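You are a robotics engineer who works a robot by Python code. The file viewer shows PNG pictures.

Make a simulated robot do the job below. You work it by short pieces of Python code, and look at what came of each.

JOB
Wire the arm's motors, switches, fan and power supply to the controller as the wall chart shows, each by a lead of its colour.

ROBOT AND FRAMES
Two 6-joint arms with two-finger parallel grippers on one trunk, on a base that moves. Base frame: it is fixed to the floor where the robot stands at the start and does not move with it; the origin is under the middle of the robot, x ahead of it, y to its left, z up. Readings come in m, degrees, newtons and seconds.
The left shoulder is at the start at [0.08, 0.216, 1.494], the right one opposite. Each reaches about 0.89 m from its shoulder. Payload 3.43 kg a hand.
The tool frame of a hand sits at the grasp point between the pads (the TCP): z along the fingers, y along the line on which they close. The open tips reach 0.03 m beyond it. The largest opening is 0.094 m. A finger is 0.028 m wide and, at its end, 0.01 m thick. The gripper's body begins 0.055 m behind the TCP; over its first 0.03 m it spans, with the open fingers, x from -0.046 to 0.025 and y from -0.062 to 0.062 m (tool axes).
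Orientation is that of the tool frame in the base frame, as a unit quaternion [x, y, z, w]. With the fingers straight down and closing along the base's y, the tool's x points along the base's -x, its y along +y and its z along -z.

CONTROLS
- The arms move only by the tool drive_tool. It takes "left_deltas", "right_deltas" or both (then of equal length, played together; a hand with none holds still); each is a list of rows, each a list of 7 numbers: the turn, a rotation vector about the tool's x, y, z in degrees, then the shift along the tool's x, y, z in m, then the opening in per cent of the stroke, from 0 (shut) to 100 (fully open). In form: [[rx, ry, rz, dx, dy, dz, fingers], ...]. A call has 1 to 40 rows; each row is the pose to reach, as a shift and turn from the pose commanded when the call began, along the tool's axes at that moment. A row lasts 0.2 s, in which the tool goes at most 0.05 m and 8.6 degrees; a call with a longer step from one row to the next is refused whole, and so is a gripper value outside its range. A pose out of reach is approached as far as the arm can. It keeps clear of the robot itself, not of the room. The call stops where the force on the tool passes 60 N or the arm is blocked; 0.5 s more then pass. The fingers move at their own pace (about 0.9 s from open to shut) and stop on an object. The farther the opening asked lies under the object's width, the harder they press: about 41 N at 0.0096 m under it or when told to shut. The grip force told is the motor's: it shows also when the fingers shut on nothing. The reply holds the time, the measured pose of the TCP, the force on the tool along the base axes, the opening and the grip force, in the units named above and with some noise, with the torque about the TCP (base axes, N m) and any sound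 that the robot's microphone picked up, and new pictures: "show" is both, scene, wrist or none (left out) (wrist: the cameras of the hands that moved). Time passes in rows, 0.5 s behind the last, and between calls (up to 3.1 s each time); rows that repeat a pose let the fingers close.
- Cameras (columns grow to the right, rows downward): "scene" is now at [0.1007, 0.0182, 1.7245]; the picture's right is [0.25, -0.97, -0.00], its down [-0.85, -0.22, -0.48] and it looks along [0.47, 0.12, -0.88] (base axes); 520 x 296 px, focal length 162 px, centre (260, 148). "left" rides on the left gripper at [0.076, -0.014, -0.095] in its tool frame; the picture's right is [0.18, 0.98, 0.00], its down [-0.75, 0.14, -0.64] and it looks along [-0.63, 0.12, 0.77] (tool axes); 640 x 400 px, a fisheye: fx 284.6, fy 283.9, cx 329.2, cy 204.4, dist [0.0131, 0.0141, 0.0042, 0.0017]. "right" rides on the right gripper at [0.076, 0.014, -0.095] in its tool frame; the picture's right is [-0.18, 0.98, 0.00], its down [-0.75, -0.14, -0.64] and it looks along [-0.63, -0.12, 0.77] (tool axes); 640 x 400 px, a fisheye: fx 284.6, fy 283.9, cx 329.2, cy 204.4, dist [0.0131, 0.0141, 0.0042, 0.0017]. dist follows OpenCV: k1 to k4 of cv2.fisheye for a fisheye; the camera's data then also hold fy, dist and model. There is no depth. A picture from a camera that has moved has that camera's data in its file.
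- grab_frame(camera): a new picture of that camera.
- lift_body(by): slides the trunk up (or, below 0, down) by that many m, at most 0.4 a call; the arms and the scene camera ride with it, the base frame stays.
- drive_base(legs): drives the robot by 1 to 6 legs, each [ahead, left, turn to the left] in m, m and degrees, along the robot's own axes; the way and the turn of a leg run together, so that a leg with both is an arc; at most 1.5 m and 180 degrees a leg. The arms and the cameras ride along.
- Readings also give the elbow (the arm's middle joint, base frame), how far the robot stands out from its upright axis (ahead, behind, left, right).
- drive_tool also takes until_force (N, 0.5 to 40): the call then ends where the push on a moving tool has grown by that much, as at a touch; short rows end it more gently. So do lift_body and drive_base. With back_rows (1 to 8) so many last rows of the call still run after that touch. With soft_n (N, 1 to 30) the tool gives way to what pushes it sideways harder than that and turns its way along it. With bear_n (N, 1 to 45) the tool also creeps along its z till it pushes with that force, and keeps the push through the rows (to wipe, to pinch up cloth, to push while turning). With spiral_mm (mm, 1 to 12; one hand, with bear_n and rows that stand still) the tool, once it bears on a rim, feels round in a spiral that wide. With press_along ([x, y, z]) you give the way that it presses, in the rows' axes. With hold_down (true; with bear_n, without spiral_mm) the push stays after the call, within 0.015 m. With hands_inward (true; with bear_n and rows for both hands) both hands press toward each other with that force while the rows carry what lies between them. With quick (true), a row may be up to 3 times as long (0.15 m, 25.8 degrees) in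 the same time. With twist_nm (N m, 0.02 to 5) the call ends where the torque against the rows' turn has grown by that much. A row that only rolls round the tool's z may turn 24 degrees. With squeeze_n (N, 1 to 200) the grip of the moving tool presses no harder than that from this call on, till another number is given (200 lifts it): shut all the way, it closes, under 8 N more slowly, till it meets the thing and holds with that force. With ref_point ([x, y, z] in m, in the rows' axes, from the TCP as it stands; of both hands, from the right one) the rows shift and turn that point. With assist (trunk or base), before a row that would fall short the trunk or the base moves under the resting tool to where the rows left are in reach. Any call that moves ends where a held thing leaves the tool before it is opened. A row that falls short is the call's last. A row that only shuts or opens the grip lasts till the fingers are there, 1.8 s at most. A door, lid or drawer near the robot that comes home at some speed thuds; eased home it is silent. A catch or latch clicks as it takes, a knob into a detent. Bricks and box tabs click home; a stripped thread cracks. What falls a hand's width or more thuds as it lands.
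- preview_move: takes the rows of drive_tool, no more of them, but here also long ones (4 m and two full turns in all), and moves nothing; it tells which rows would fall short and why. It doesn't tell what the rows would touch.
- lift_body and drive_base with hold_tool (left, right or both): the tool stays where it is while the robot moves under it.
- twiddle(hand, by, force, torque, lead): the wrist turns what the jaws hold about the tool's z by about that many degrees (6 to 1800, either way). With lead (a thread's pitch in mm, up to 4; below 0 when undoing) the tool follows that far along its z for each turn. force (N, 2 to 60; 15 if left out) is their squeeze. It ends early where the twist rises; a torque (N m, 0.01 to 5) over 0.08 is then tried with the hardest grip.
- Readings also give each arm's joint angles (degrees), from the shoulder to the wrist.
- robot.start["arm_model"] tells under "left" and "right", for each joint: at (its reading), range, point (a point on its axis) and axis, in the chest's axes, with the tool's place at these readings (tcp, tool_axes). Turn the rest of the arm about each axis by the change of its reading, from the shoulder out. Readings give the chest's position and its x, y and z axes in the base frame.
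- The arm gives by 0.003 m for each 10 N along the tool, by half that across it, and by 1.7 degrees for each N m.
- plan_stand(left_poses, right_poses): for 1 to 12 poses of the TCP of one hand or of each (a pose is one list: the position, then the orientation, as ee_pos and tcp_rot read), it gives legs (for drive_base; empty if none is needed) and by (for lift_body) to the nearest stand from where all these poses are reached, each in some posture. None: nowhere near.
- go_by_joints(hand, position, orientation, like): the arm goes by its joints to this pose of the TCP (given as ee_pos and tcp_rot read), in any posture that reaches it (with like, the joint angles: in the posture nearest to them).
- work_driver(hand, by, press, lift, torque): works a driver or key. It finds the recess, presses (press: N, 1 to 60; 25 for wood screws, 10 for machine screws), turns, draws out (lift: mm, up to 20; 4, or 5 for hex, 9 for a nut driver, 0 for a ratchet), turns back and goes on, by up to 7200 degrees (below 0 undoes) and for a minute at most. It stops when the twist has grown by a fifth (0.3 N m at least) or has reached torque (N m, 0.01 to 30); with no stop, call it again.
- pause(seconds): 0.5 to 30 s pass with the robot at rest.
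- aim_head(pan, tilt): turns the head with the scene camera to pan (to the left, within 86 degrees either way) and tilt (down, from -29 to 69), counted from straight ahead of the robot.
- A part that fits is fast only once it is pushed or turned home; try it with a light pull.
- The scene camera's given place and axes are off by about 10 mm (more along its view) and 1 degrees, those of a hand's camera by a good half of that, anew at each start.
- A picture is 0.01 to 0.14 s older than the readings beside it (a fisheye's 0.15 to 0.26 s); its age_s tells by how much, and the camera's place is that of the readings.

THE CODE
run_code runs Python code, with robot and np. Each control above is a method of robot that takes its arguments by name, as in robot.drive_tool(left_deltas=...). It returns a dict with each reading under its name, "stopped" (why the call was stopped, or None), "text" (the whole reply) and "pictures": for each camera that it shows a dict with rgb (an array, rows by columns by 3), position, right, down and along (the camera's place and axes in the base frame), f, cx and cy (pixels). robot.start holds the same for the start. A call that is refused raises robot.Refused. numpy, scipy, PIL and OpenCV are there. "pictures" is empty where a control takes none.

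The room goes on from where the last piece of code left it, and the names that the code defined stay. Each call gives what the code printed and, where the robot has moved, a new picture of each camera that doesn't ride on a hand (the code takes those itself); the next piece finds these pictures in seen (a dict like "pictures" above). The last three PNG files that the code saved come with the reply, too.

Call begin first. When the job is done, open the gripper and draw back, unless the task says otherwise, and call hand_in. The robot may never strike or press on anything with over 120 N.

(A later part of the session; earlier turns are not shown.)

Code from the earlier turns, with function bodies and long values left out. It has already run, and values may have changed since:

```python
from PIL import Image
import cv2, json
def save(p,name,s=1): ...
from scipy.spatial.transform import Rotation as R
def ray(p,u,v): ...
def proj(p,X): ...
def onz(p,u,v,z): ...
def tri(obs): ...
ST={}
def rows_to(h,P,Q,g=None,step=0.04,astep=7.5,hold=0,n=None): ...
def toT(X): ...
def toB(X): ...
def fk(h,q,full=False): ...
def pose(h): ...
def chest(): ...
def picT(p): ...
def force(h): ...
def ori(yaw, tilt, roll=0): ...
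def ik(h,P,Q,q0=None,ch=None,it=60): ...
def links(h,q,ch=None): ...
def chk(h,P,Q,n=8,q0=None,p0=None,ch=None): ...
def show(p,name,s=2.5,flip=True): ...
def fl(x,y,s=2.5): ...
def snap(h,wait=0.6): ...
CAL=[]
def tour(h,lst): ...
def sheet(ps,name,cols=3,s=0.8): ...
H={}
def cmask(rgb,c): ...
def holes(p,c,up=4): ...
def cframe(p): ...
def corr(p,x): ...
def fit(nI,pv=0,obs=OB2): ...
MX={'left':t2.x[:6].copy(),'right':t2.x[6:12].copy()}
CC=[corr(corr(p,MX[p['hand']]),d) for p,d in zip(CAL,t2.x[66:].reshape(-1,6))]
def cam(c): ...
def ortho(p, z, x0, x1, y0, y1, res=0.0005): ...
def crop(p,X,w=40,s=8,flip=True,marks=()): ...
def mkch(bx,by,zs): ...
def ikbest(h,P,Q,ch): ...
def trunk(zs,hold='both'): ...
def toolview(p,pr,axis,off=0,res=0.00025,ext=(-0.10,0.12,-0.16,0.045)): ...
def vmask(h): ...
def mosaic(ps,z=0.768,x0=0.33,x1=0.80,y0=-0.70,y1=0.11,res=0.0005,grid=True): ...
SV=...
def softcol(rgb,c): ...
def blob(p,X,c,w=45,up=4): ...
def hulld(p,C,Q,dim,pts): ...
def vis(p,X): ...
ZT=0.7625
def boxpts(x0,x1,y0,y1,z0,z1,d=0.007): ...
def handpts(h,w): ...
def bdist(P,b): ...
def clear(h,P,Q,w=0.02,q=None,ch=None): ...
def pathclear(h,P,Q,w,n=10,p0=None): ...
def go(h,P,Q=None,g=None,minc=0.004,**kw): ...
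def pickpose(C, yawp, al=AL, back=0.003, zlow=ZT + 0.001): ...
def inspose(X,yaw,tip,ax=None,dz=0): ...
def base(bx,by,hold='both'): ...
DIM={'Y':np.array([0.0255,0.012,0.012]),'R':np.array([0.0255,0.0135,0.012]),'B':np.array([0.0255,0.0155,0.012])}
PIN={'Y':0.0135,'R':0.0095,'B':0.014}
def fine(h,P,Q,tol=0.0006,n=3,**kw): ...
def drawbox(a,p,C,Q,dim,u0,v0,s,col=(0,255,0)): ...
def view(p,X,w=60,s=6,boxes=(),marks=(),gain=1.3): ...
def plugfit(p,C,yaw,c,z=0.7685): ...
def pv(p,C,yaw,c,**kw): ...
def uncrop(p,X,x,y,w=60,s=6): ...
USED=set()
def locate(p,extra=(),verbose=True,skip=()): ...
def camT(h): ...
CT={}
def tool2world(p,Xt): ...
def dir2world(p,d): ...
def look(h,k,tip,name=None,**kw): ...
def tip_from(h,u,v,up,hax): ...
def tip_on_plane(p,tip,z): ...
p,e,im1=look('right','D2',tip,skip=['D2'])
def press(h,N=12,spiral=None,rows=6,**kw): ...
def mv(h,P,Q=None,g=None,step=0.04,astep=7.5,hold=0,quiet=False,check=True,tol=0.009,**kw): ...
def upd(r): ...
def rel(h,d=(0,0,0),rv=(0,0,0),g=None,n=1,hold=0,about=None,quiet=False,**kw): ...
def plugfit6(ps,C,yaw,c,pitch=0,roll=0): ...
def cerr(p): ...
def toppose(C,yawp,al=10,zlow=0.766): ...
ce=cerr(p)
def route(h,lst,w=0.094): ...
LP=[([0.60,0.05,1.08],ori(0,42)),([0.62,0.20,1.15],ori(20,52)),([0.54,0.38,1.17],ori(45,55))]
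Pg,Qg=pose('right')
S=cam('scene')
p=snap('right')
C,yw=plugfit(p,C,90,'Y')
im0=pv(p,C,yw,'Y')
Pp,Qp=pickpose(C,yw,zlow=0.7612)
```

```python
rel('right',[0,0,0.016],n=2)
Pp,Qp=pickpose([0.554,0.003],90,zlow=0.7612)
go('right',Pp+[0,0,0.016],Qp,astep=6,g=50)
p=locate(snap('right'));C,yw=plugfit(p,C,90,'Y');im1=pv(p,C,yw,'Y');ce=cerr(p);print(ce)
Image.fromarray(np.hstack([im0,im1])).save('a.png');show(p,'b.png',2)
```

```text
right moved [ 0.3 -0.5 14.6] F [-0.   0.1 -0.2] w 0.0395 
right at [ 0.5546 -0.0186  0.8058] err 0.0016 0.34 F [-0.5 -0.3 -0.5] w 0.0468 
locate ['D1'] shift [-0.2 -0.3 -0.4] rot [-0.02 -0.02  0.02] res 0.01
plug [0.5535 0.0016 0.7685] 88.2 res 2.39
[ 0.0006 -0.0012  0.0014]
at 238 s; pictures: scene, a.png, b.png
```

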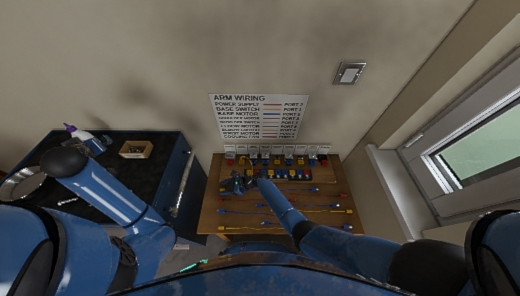

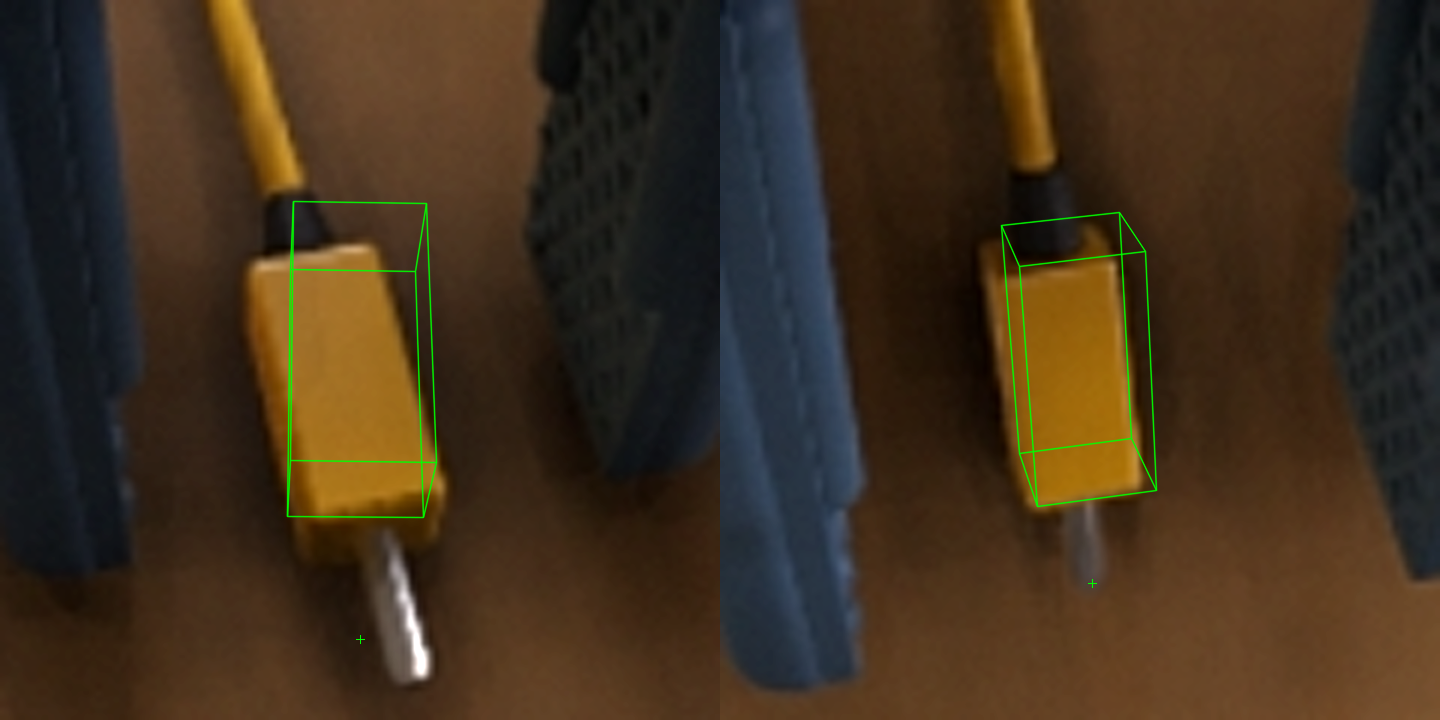

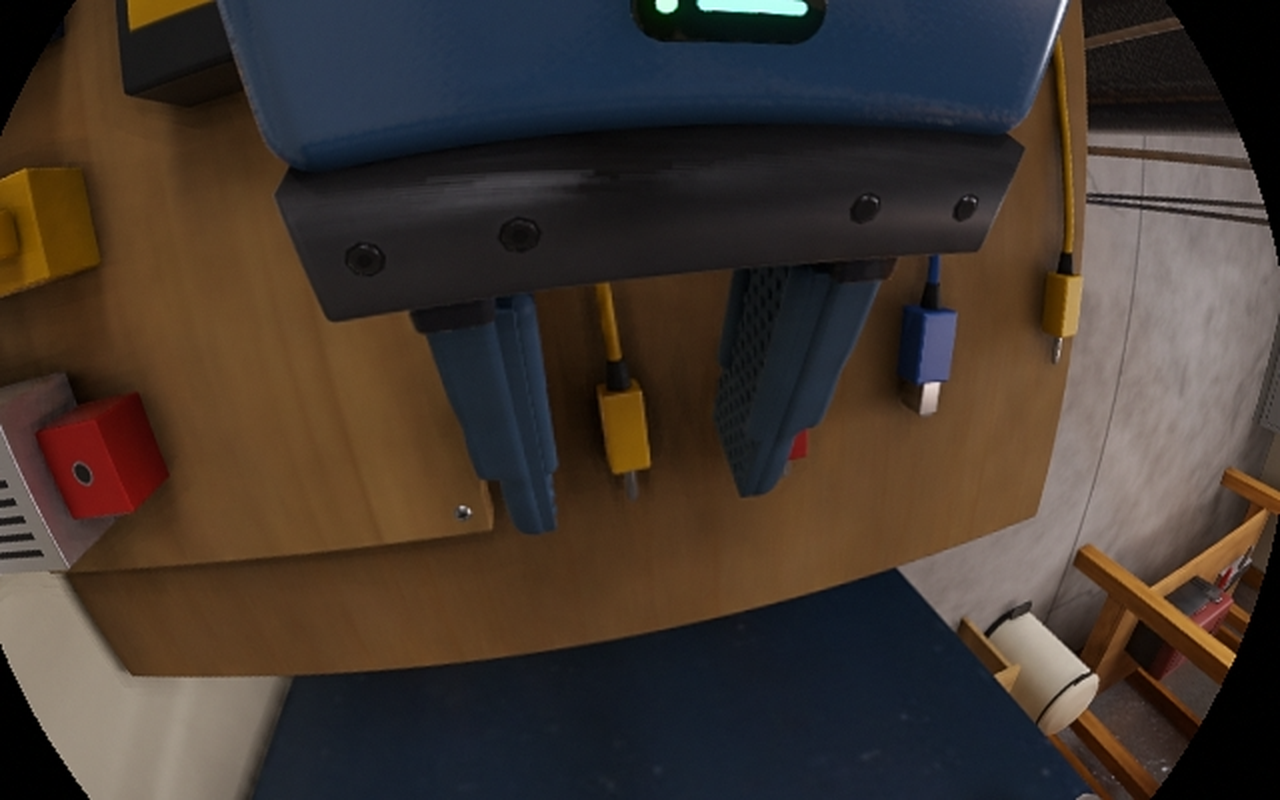

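```python
def softcol(rgb,c):
    hsv=cv2.cvtColor(rgb,cv2.COLOR_RGB2HSV).astype(int);h,s,v=hsv[...,0],hsv[...,1],hsv[...,2]
    if c=='Y': return (h>=17)&(h<=32)&(((s>200)&(v>55))|((s>150)&(v>135)&(h>=18)))
    if c=='R': return ((h<=6)|(h>=168))&(s>110)&(v>45)
    if c=='B': return (h>=108)&(h<=125)&(s>110)&(v>40)
print(plugfit(p,C,90,'Y'))
HOLD={}
def pick(h,C,yw,c,al=60,back=0.003,ce=np.zeros(3),gap=0.008,w=None,zt=ZT):
    Pp,Qp=pickpose(C,yw,al,back,zlow=zt-0.002);Pp=Pp-ce*[1,1,0]
    g=((DIM[c][1] if w is None else w)+gap)/0.00094
    rel(h,g=g,hold=3,quiet=True)
    go(h,Pp+[0,0,0.014],Qp,hold=1,quiet=True)
    mv(h,Pp+[0,0,-0.002],Qp,step=0.002,until_force=2.5)
    print('corner z',(pose(h)[0]+pose(h)[1].apply([-0.014,0,0.03]))[2])
    rel(h,g=0,hold=3)
    P,Q=pose(h);up=Q.inv().apply([0,0,1.0]);up[1]=0;up/=np.linalg.norm(up)
    ax=np.array([-up[2],0,up[0]])
    hax=up@np.array([-0.014,0,0.03])+0.0052
    a=ax@np.array([-0.014,0,0.03])+back+DIM[c][0]/2+PIN[c]
    HOLD[h]=dict(c=c,up=up,ax=ax,hax=hax,tip=up*hax+ax*a)
    rel(h,[0,0,0.04],n=4,quiet=True)
    return HOLD[h]
def inhand(h,p=None):
    if p is None: p=snap(h,0.5)
    Hd=HOLD[h];q=dict(CT[h]);q['rgb']=p['rgb'];c=Hd['c']
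    Qb=R.from_matrix(np.stack([Hd['ax'],np.cross(Hd['up'],Hd['ax']),Hd['up']],1))
    Hd['ctr']=Hd['tip']-Hd['ax']*0.008;Hd['q']=q
    return view(q,Hd['ctr'],36,10,boxes=[(Hd['tip']-Hd['ax']*(PIN[c]+DIM[c][0]/2),Qb,DIM[c])],marks=[Hd['tip']],gain=1.6)
def settip(h,x,y):
    Hd=HOLD[h];u,v=uncrop(Hd['q'],Hd['ctr'],x,y,36,10);Hd['tip']=tip_from(h,u,v,Hd['up'],Hd['hax']);print('tip',Hd['tip'])
C=np.array([0.5543,0.002,0.7685])
pick('right',C,89,'Y',ce=ce);Hd=HOLD['right']
im0=inhand('right')
go('right',*inspose([0.59,-0.08,0.86],-20,Hd['tip'],Hd['ax']),astep=6)
go('right',*inspose(H['P1'],0,Hd['tip'],Hd['ax'],dz=0.025),step=0.025)
p=snap('right');show(p,'b.png',2)
Image.fromarray(np.hstack([im0,inhand('right',p)])).save('a.png')
```

```text
plug [0.5542 0.0013 0.7685] 89.2 res 2.02
(array([0.5542, 0.0013, 0.7685]), np.float64(89.15608659150209))
right at [ 0.5529 -0.0186  0.7863] err 0.0008 0.23 F [ 0.4 -0.1  1.5] w 0.0197 stopped in row 8 (right hand): the force on the tool changed by as muc
corner z 0.7592100502084929
right moved [ 0.  -0.1  0. ] F [-0.5  0.   1.6] w 0.0108 
right at [ 0.5709 -0.0711  0.9076] err 0.0021 0.13 F [ 0.5 -0.3 -0.8] w 0.0108 
right at [ 0.6239 -0.1406  0.8764] err 0.0015 0.36 F [-0.5 -0.3  0. ] w 0.0108
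at 252 s; pictures: scene, b.png, a.png
```

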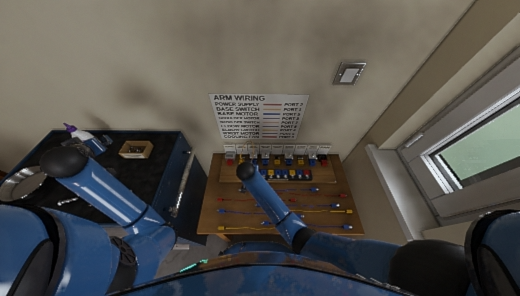

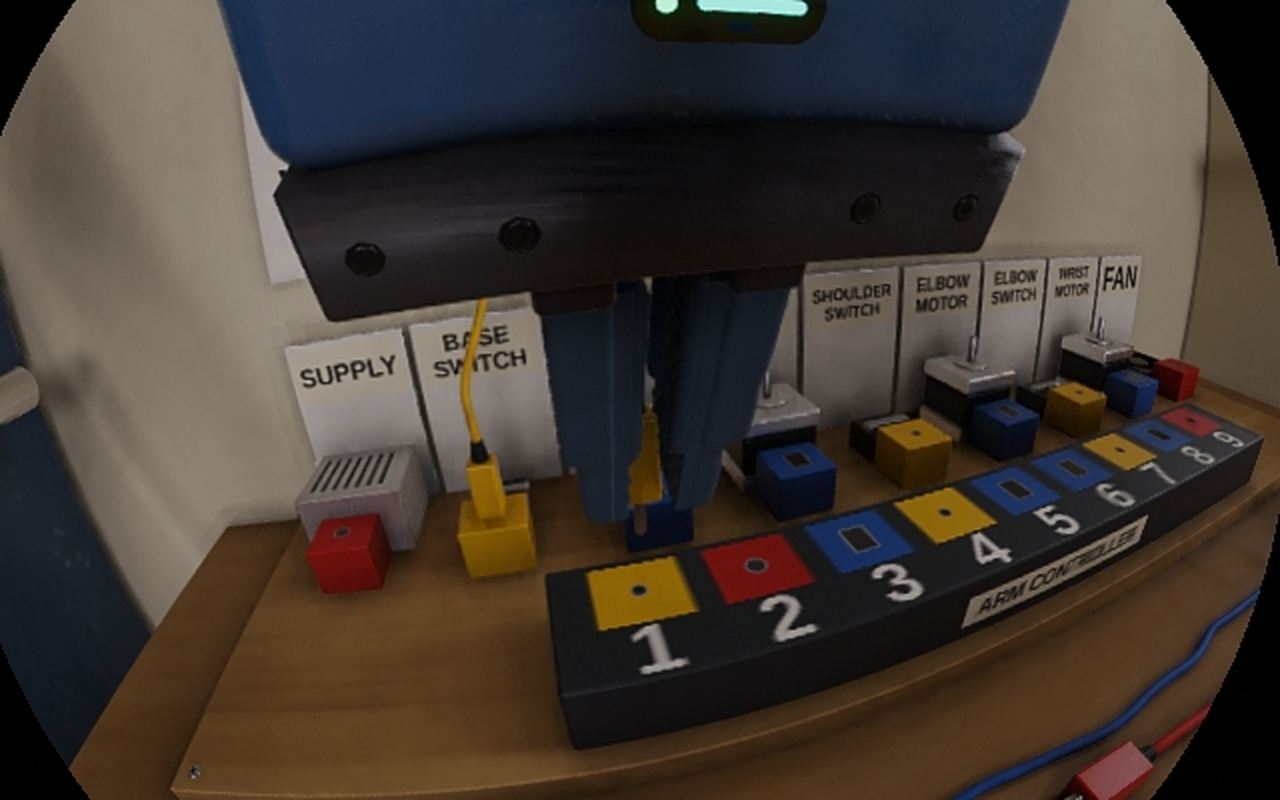

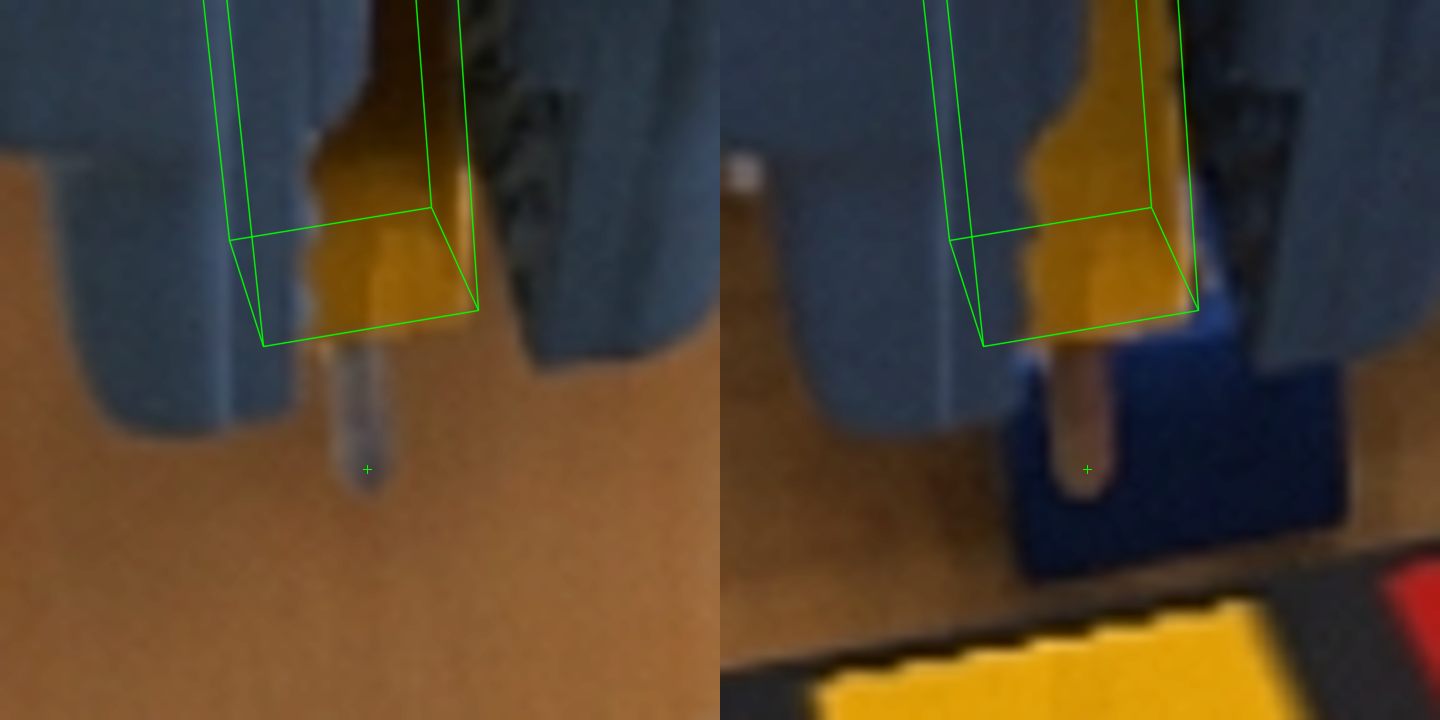

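```python
Hd['hax']-=0.0007;settip('right',365,494)
def servo(h,k,dz=0.003,n=4,tol=0.0006,skip=()):
    tip=HOLD[h]['tip']
    for i in range(n+1):
        p=locate(snap(h,0.5),verbose=(i==0),skip=skip);e=tool2world(p,tip)-H[k];print('  tip-hole',(e*1000).round(1))
        if (np.hypot(*e[:2])<tol and abs(e[2]-dz)<0.002) or i==n: break
        d=-e+[0,0,dz]
        if abs(d[2])>0.012: d[2]+=0.003
        d[:2]*=0.85
        rel(h,d,n=max(2,int(np.linalg.norm(d)/0.006)),hold=1,quiet=True,**({'until_force':4} if d[2]<-0.004 else {}))
    return p,e
def pic(h,k,skip=()):
    p=locate(snap(h,0.5),verbose=False,skip=[k,*skip]);T=tool2world(p,HOLD[h]['tip']);e=T-H[k];print('tip-hole',(e*1000).round(1))
    return view(p,H[k]+[0,0,0.008],w=45,s=6,marks=[T,H[k],np.r_[T[:2],H[k][2]]],gain=1.5),e
p,e=servo('right','P1')
im0,e=pic('right','P1')
rel('right',[0,0,-0.010],n=7,until_force=5)
im1,e=pic('right','P1')
r=press('right',12,spiral=3)
im2,e=pic('right','P1')
Image.fromarray(np.hstack([im0,im1,im2])).save('a.png')
```

```text
tip [0.0056 0.0002 0.055 ]
locate ['P1', 'P4', 'D5', 'P7', 'D1', 'P2', 'P3', 'D4', 'P5', 'P6'] shift [-0.8 -0.6  1.5] rot [-0.12  0.01 -0.01] res 0.39
  tip-hole [-2.2 -1.9 23.5]
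  tip-hole [-0.3  0.6  6.2]
  tip-hole [ 0.2 -0.3  2.3]
tip-hole [ 0.4 -0.4  2.2]
right moved [ 0.1  1.8 -8. ] F [-0.6  0.7  2.4] w 0.0108 
tip-hole [-0.3  0.1 -6.6]
   >> heard: snap
press moved [-1.4 -1.  -8.6] F [-1.9  0.5  2.9] w 0.0108 stopped in row 6 (right hand): it sank and bears again, or is held from two sides; the commanded pose is now the measured one
['the right tool went since the first touch: [-0.0009, -0.0007, -0.0066]', 'heard: snap', 'stopped in row 6 (right hand): it sank and bears again, or is held from two sides; the commanded pose is now the measured one']
tip-hole [ -0.1   0.1 -14. ]
at 262 s; pictures: scene, a.png
```

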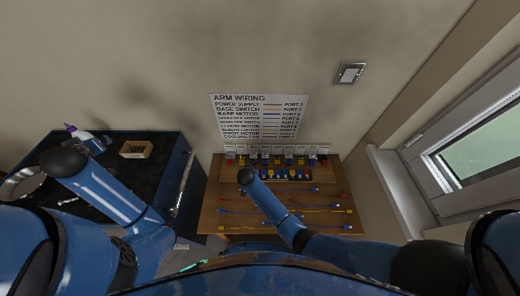

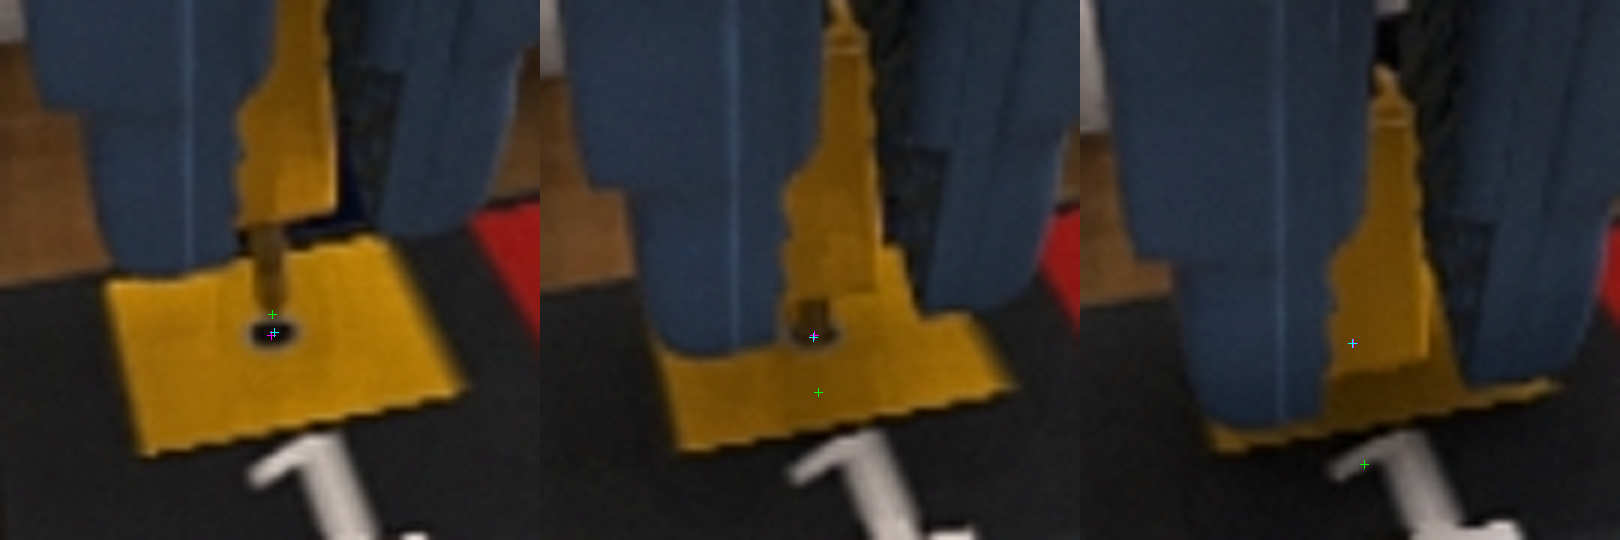

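```python
def release(h,k,w=None,back=(0.02,0,-0.04)):
    c=HOLD[h]['c'];rel(h,g=(ST[h+'_gripper_width']+0.009)/0.00094 if w is None else w/0.00094,hold=3);USED.add(k)
    rel(h,pose(h)[1].apply(back),n=4,until_force=6)
release('right','P1')
go('right',[0.53,-0.15,0.89],ori(0,25),g=100)
pA=locate(snap('right'));show(pA,'a.png')
go('right',[0.55,-0.30,0.93],ori(45,15))
pB=locate(snap('right'));show(pB,'b.png')
```

```text
right moved [-0.3 -0.5  0.4] F [-0.5  0.   0.1] w 0.0196 
right moved [-38.3  -0.8  22.4] F [ 0.3 -1.5 -0.2] w 0.0196 
right at [ 0.531  -0.1499  0.8914] err 0.0017 0.36 F [-0.3 -0.7 -0.5] w 0.0941 
locate ['P2', 'P3'] shift [-0.6 -0.2  0.5] rot [-0.02 -0.06 -0.02] res 0.15
right at [ 0.5481 -0.2999  0.9291] err 0.0021 0.14 F [-0.6  0.2 -0.8] w 0.0941 
locate ['P4', 'P7', 'P2', 'P9', 'P3', 'P5', 'P6', 'P8'] shift [-0.3 -1.   0.6] rot [-0.01 -0.11  0.05] res 0.11
at 269 s; pictures: scene, a.png, b.png
```

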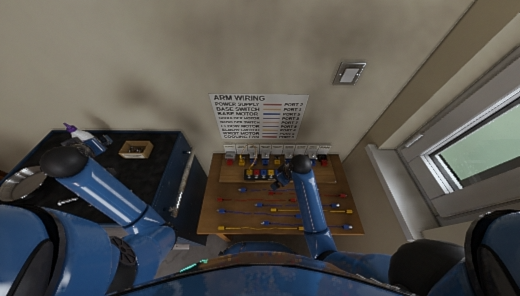

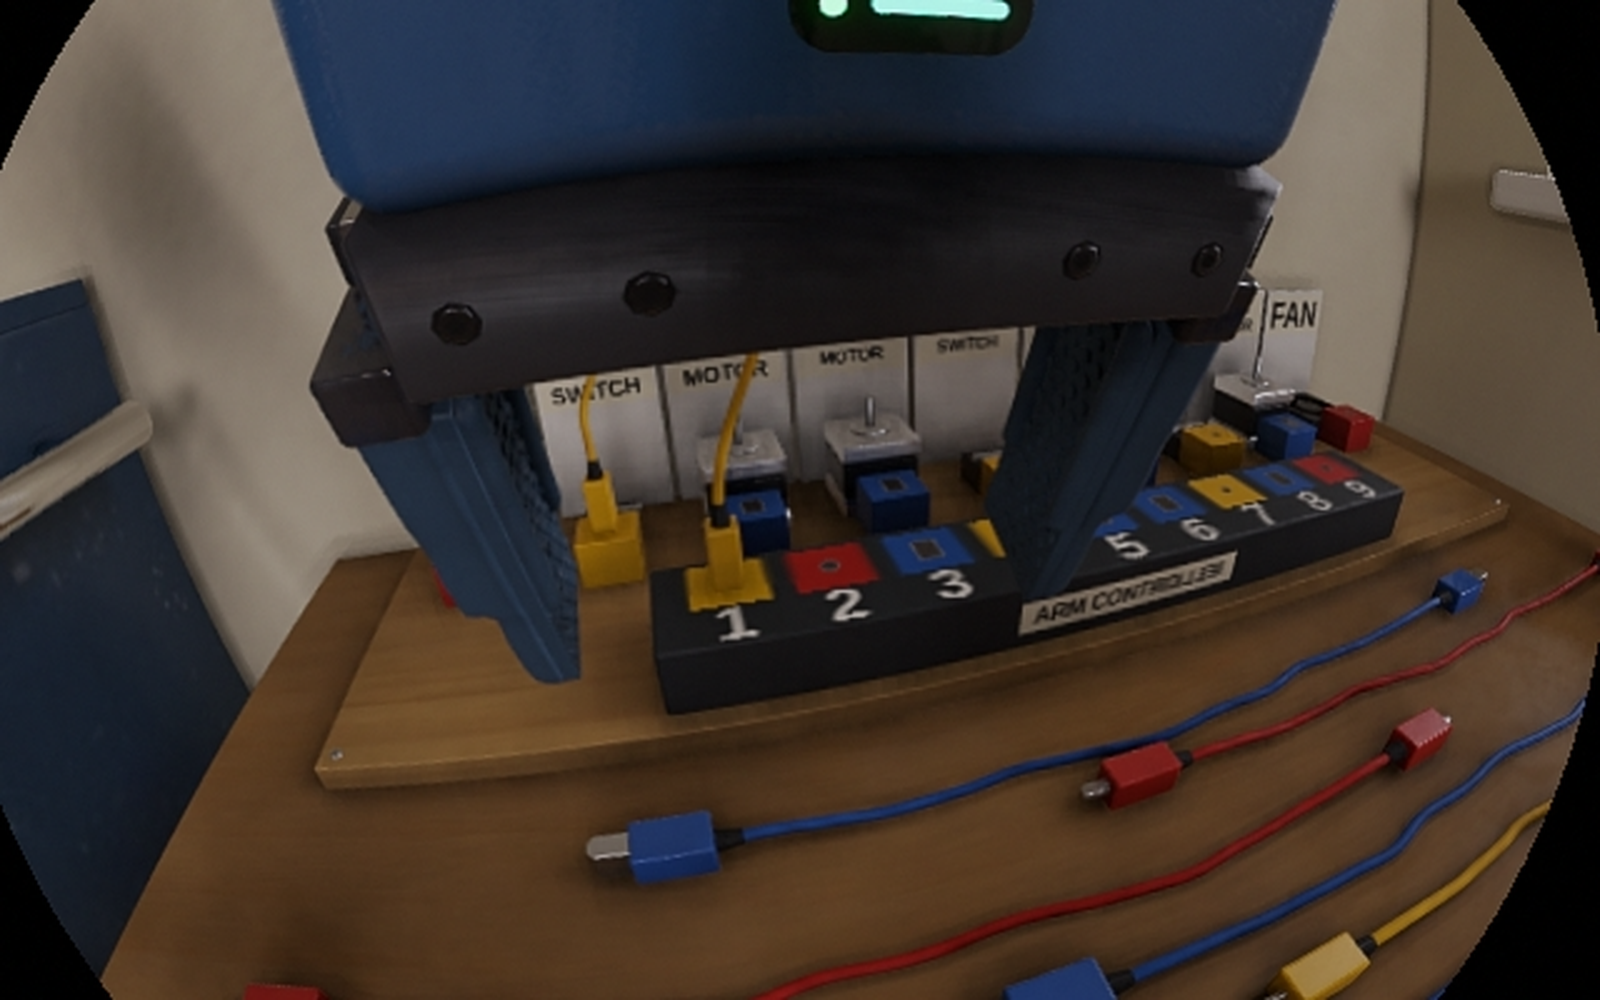

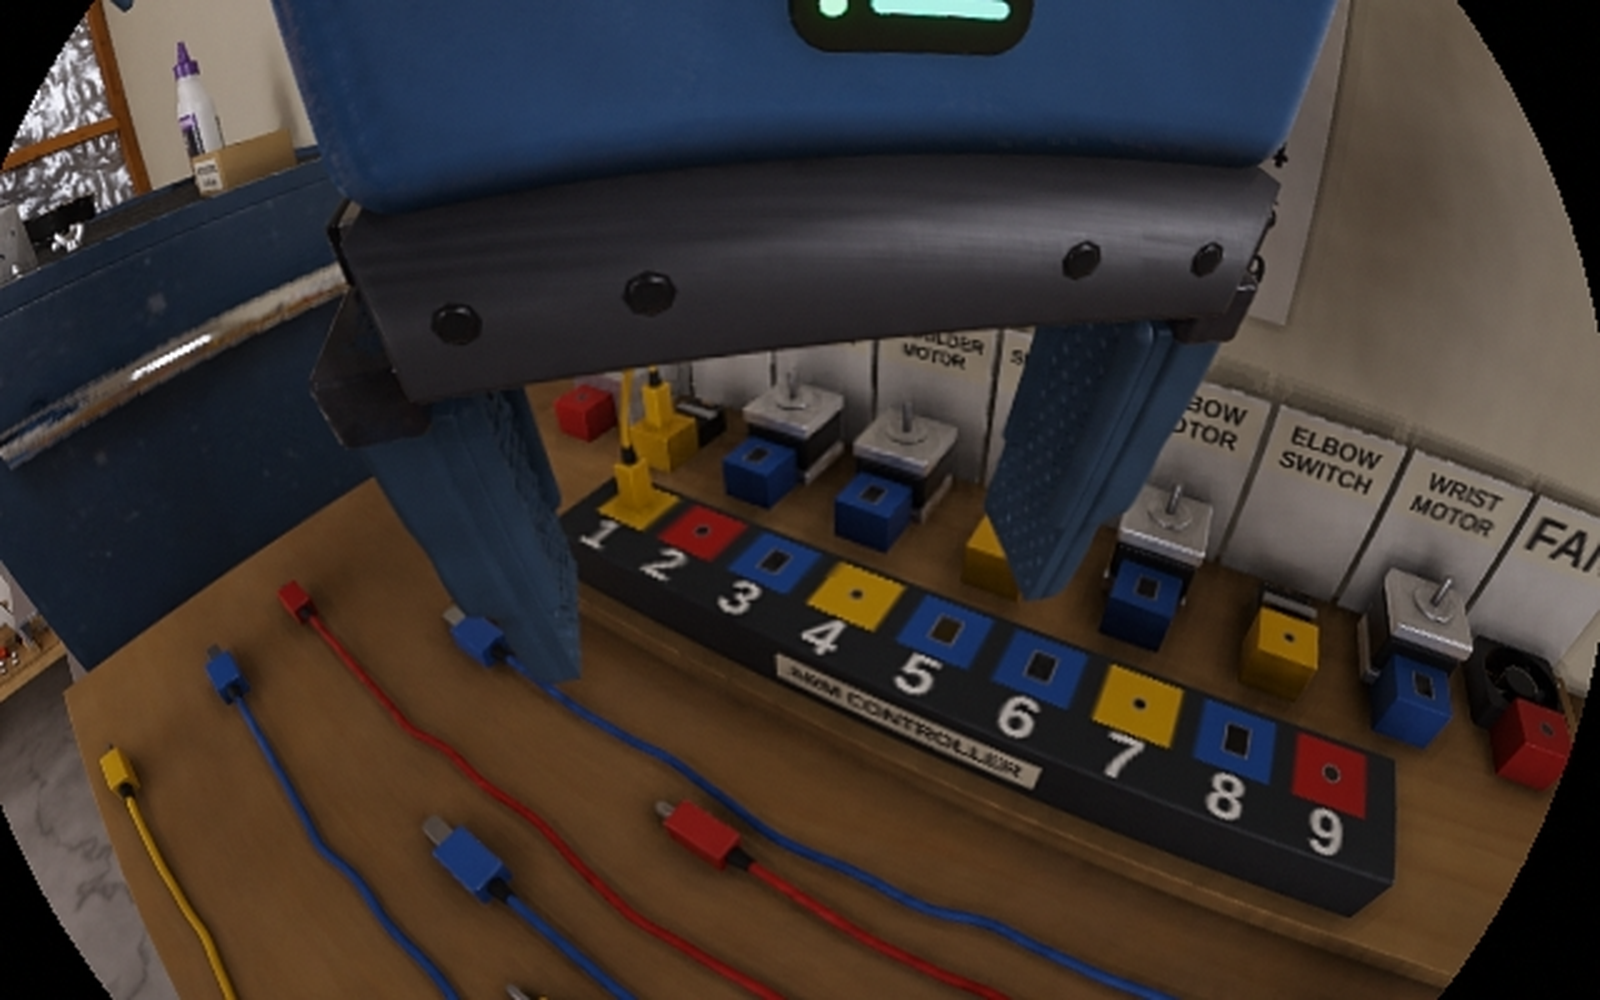

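```python
go('right',[0.55,-0.42,0.95],ori(0,30))
pA=locate(snap('right'));show(pA,'a.png')
S=cam('scene');Image.fromarray(S['rgb'][110:250,190:380]).resize((1330,980),Image.LANCZOS).save('b.png')
```

```text
right at [ 0.5507 -0.422   0.9509] err 0.0023 0.52 F [-0.9 -0.   0.5] w 0.0941 
locate ['P4', 'P7', 'P9', 'P5', 'P6', 'P8'] shift [-0.6  0.6 -0.2] rot [0.09 0.1  0.08] res 0.13
at 272 s; pictures: scene, a.png, b.png
```

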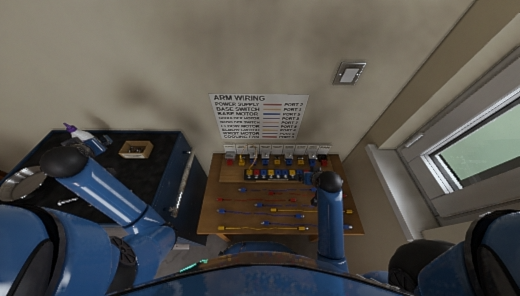

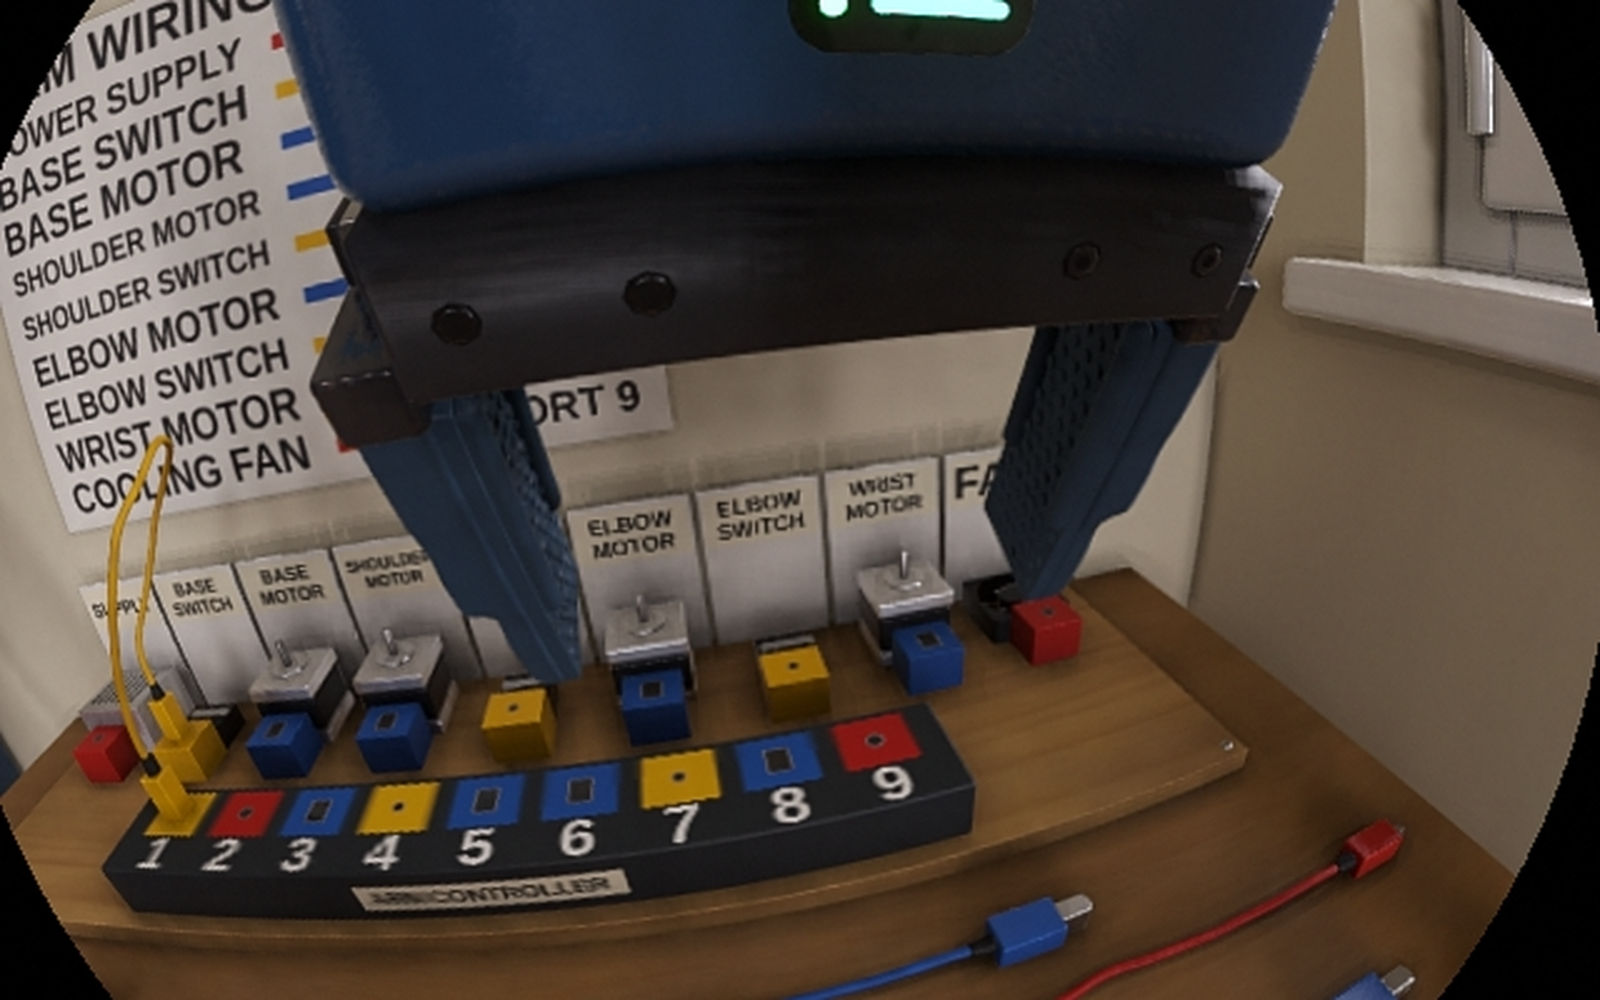

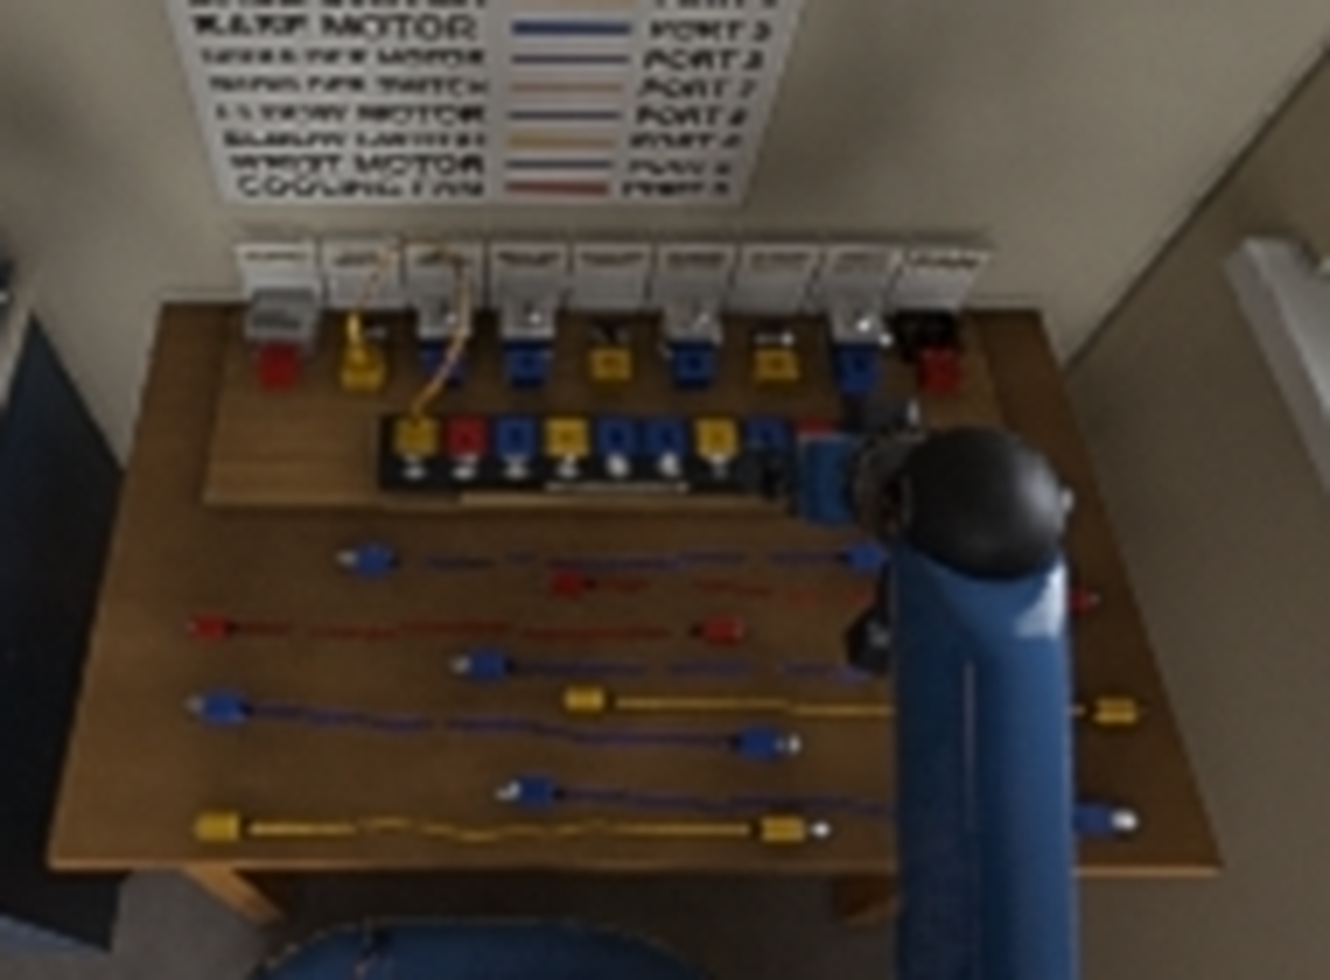

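```python
tip0=np.array([0.0052,0,0.0525]);ax0=np.array([0.5,0,0.866])
def margins(h,poses,chs):
    for c in chs: print(c,[int(ikbest(h,P,Q,mkch(*c))[0]) for P,Q in poses])
Pa=pickpose([0.500,0.009],90);Pb=pickpose([0.505,-0.374],-90)
margins('right',[Pa,inspose(H['P2'],0,tip0),Pb,(Pb[0]+[0,0,0.05],Pb[1]),inspose([0.55,-0.3,0.85],30,tip0),inspose(H['D1'],0,tip0,dz=-0.01)],[(0.12,-0.2,1.37),(0.12,-0.2,1.42),(0.06,-0.2,1.37),(0.12,-0.1,1.37)])
def hover(h,C,yw,c,al=60,via=None,dz=0.018,g=52):
    C=np.r_[C[:2],0.7685];Pp,Qp=pickpose(C,yw,al,zlow=0.7612)
    if via: 
        for P,Q in via: go(h,P,Q,quiet=True)
    go(h,Pp+[0,0,0.05],Qp,g=g,quiet=True)
    go(h,Pp+[0,0,dz+0.008],Qp,quiet=True)
    p=locate(snap(h));C,yw=plugfit(p,C,yw,c);ce=cerr(p);print('ce',ce)
    Image.fromarray(pv(p,C,yw,c,w=70,s=6)).save('a.png')
    return p,C,yw,ce
p,C,yw,ce=hover('right',[0.500,0.009],90,'R',via=[([0.52,-0.22,0.90],ori(-30,0))])
```

```text
(0.12, -0.2, 1.37) [64, 40, 3, -3, 22, 39]
(0.12, -0.2, 1.42) [48, 48, 11, 3, 31, -50]
(0.06, -0.2, 1.37) [52, 44, 9, 1, 31, -51]
(0.12, -0.1, 1.37) [51, 42, 11, 6, 22, 48]
no holes
plug [0.502  0.0104 0.7685] 92.4 res 0.63
ce [0.0001 0.0005 0.0022]
at 277 s; pictures: scene, a.png
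```

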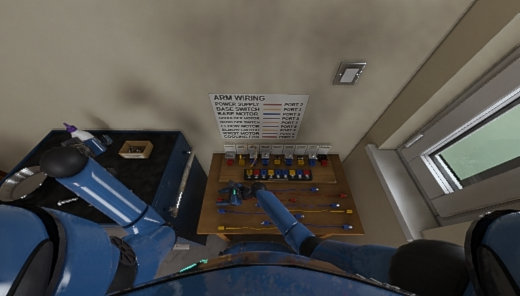

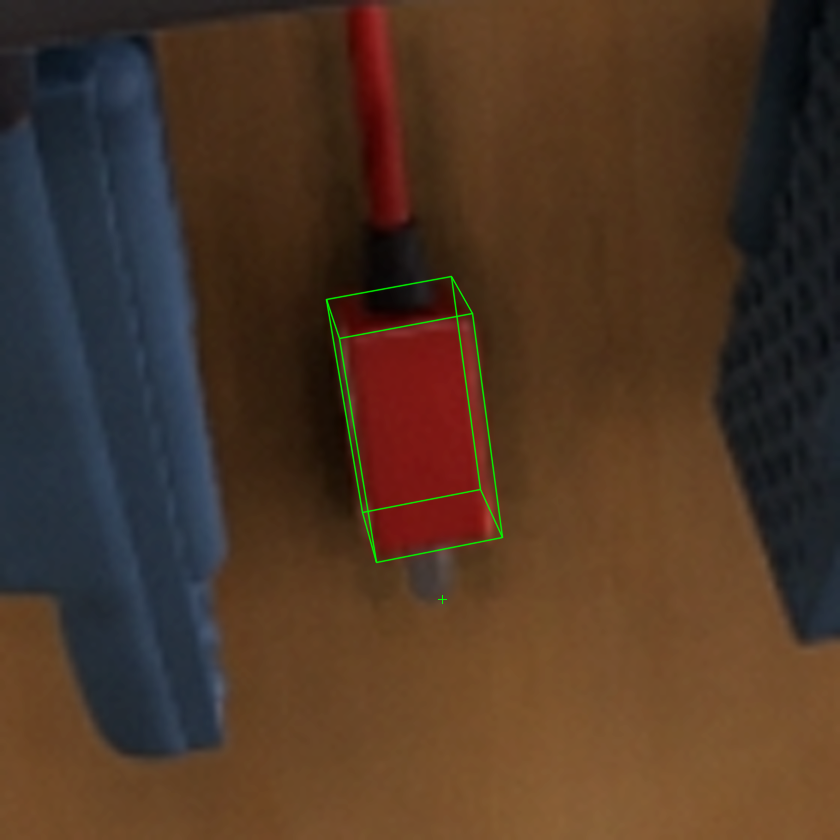

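```python
print(CT['right']['position'],CT['left']['position'])
for h in('left','right'):
    A=np.array([q['rot'].inv().apply(q['position']-q['tcp']) for q in [corr(x,MX[h]) for x in CAL if x['hand']==h]+[x for x in SV if x['hand']==h]])
    print(h,A.mean(0),A.std(0))
    A=np.array([q['rot'].inv().apply(q['position']-q['tcp']) for q in CC if q['hand']==h]);print(h,A.mean(0),A.std(0))
for i in range(3):
    q=snap('right');print(q['rot'].inv().apply(q['position']-q['tcp']),q['tcp'],q['position'])
```

```text
[ 0.0753  0.0205 -0.0989] [ 0.0832 -0.0191 -0.105 ]
left [ 0.0825 -0.0166 -0.1054] [0.0009 0.0009 0.0006]
left [ 0.0824 -0.0164 -0.1054] [0.0007 0.0009 0.0004]
right [ 0.0765  0.0204 -0.0995] [0.0009 0.0011 0.001 ]
right [ 0.0767  0.0205 -0.0995] [0.0008 0.001  0.0007]
[ 0.0772  0.0202 -0.0998] [ 0.5006 -0.0142  0.8147] [ 0.5205 -0.0616  0.9317]
[ 0.0772  0.0202 -0.0998] [ 0.5005 -0.0143  0.8147] [ 0.5204 -0.0617  0.9317]
[ 0.0772  0.0202 -0.0998] [ 0.5005 -0.0143  0.8147] [ 0.5204 -0.0617  0.9317]
at 279 s; pictures: scene
```

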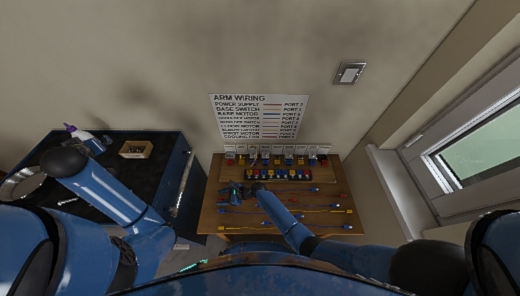

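```python
old=dict(CT['right']);tc=cframe(old).T@(HOLD['right']['tip']-old['position'])
for h in('left','right'):
    qs=[q for q in CC if q['hand']==h]
    CT[h]['position']=np.mean([q['rot'].inv().apply(q['position']-q['tcp']) for q in qs],0)
    M=R.concatenate([q['rot'].inv()*R.from_matrix(cframe(q)) for q in qs]).mean().as_matrix()
    CT[h]['right'],CT[h]['down'],CT[h]['along']=M.T
tn=CT['right']['position']+cframe(CT['right'])@tc;print(tn,HOLD['right']['up']@(tn-[-0.014,0,0.03]))
HAX=float(HOLD['right']['up']@(tn-[-0.014,0,0.03]))
def pick(h,C,yw,c,al=60,back=0.003,ce=np.zeros(3),gap=0.008,w=None,zt=ZT,lift=0.04):
    Pp,Qp=pickpose(C,yw,al,back,zlow=zt-0.002);Pp=Pp-ce*[1,1,0]
    g=((DIM[c][1] if w is None else w)+gap)/0.00094
    rel(h,g=g,hold=3,quiet=True)
    go(h,Pp+[0,0,0.014],Qp,hold=1,quiet=True,minc=0.002)
    mv(h,Pp+[0,0,-0.003],Qp,step=0.002,until_force=2.5)
    zc=(pose(h)[0]+pose(h)[1].apply([-0.014,0,0.03]))[2];print('corner z',round(zc,4))
    if zc>zt+0.002: raise RuntimeError('fingers stopped high')
    rel(h,g=0,hold=3)
    if abs(ST[h+'_gripper_width']-((DIM[c][1] if w is None else w)-0.0012))>0.002: raise RuntimeError('odd width')
    P,Q=pose(h);up=Q.inv().apply([0,0,1.0]);up[1]=0;up/=np.linalg.norm(up)
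    ax=np.array([-up[2],0,up[0]])
    hax=up@np.array([-0.014,0,0.03])+HAX
    a=ax@np.array([-0.014,0,0.03])+back+DIM[c][0]/2+PIN[c]
    HOLD[h]=dict(c=c,up=up,ax=ax,hax=hax,tip=up*hax+ax*a)
    rel(h,[0,0,lift],n=4,quiet=True)
    return HOLD[h]
ce=cerr(p);print(ce)
Hd=pick('right',C,91,'R',ce=ce)
im0=inhand('right')
go('right',*inspose([0.55,-0.14,0.85],-20,Hd['tip'],Hd['ax']),astep=6)
go('right',*inspose(H['P2'],0,Hd['tip'],Hd['ax'],dz=0.025),step=0.025)
p=snap('right');show(p,'b.png',2)
Image.fromarray(np.hstack([im0,inhand('right',p)])).save('a.png')
```

```text
[0.0071 0.0005 0.0546] 0.006053170304763403
[-0.0002  0.0002  0.0007]
right at [ 0.5029 -0.0117  0.7868] err 0.0022 0.45 F [ 0.6 -0.   0.7] w 0.0215 stopped in row 9 (right hand): the force on the tool changed by as muc
corner z 0.7596
right moved [0. 0. 0.] F [-0.1  0.6  1.8] w 0.0117 
right at [ 0.5303 -0.1314  0.8956] err 0.002 0.32 F [-0.1  0.7  0.1] w 0.0117 
right at [ 0.6248 -0.1815  0.8693] err 0.0033 0.29 F [-0.5  0.3 -0.6] w 0.0117
at 293 s; pictures: scene, b.png, a.png
```

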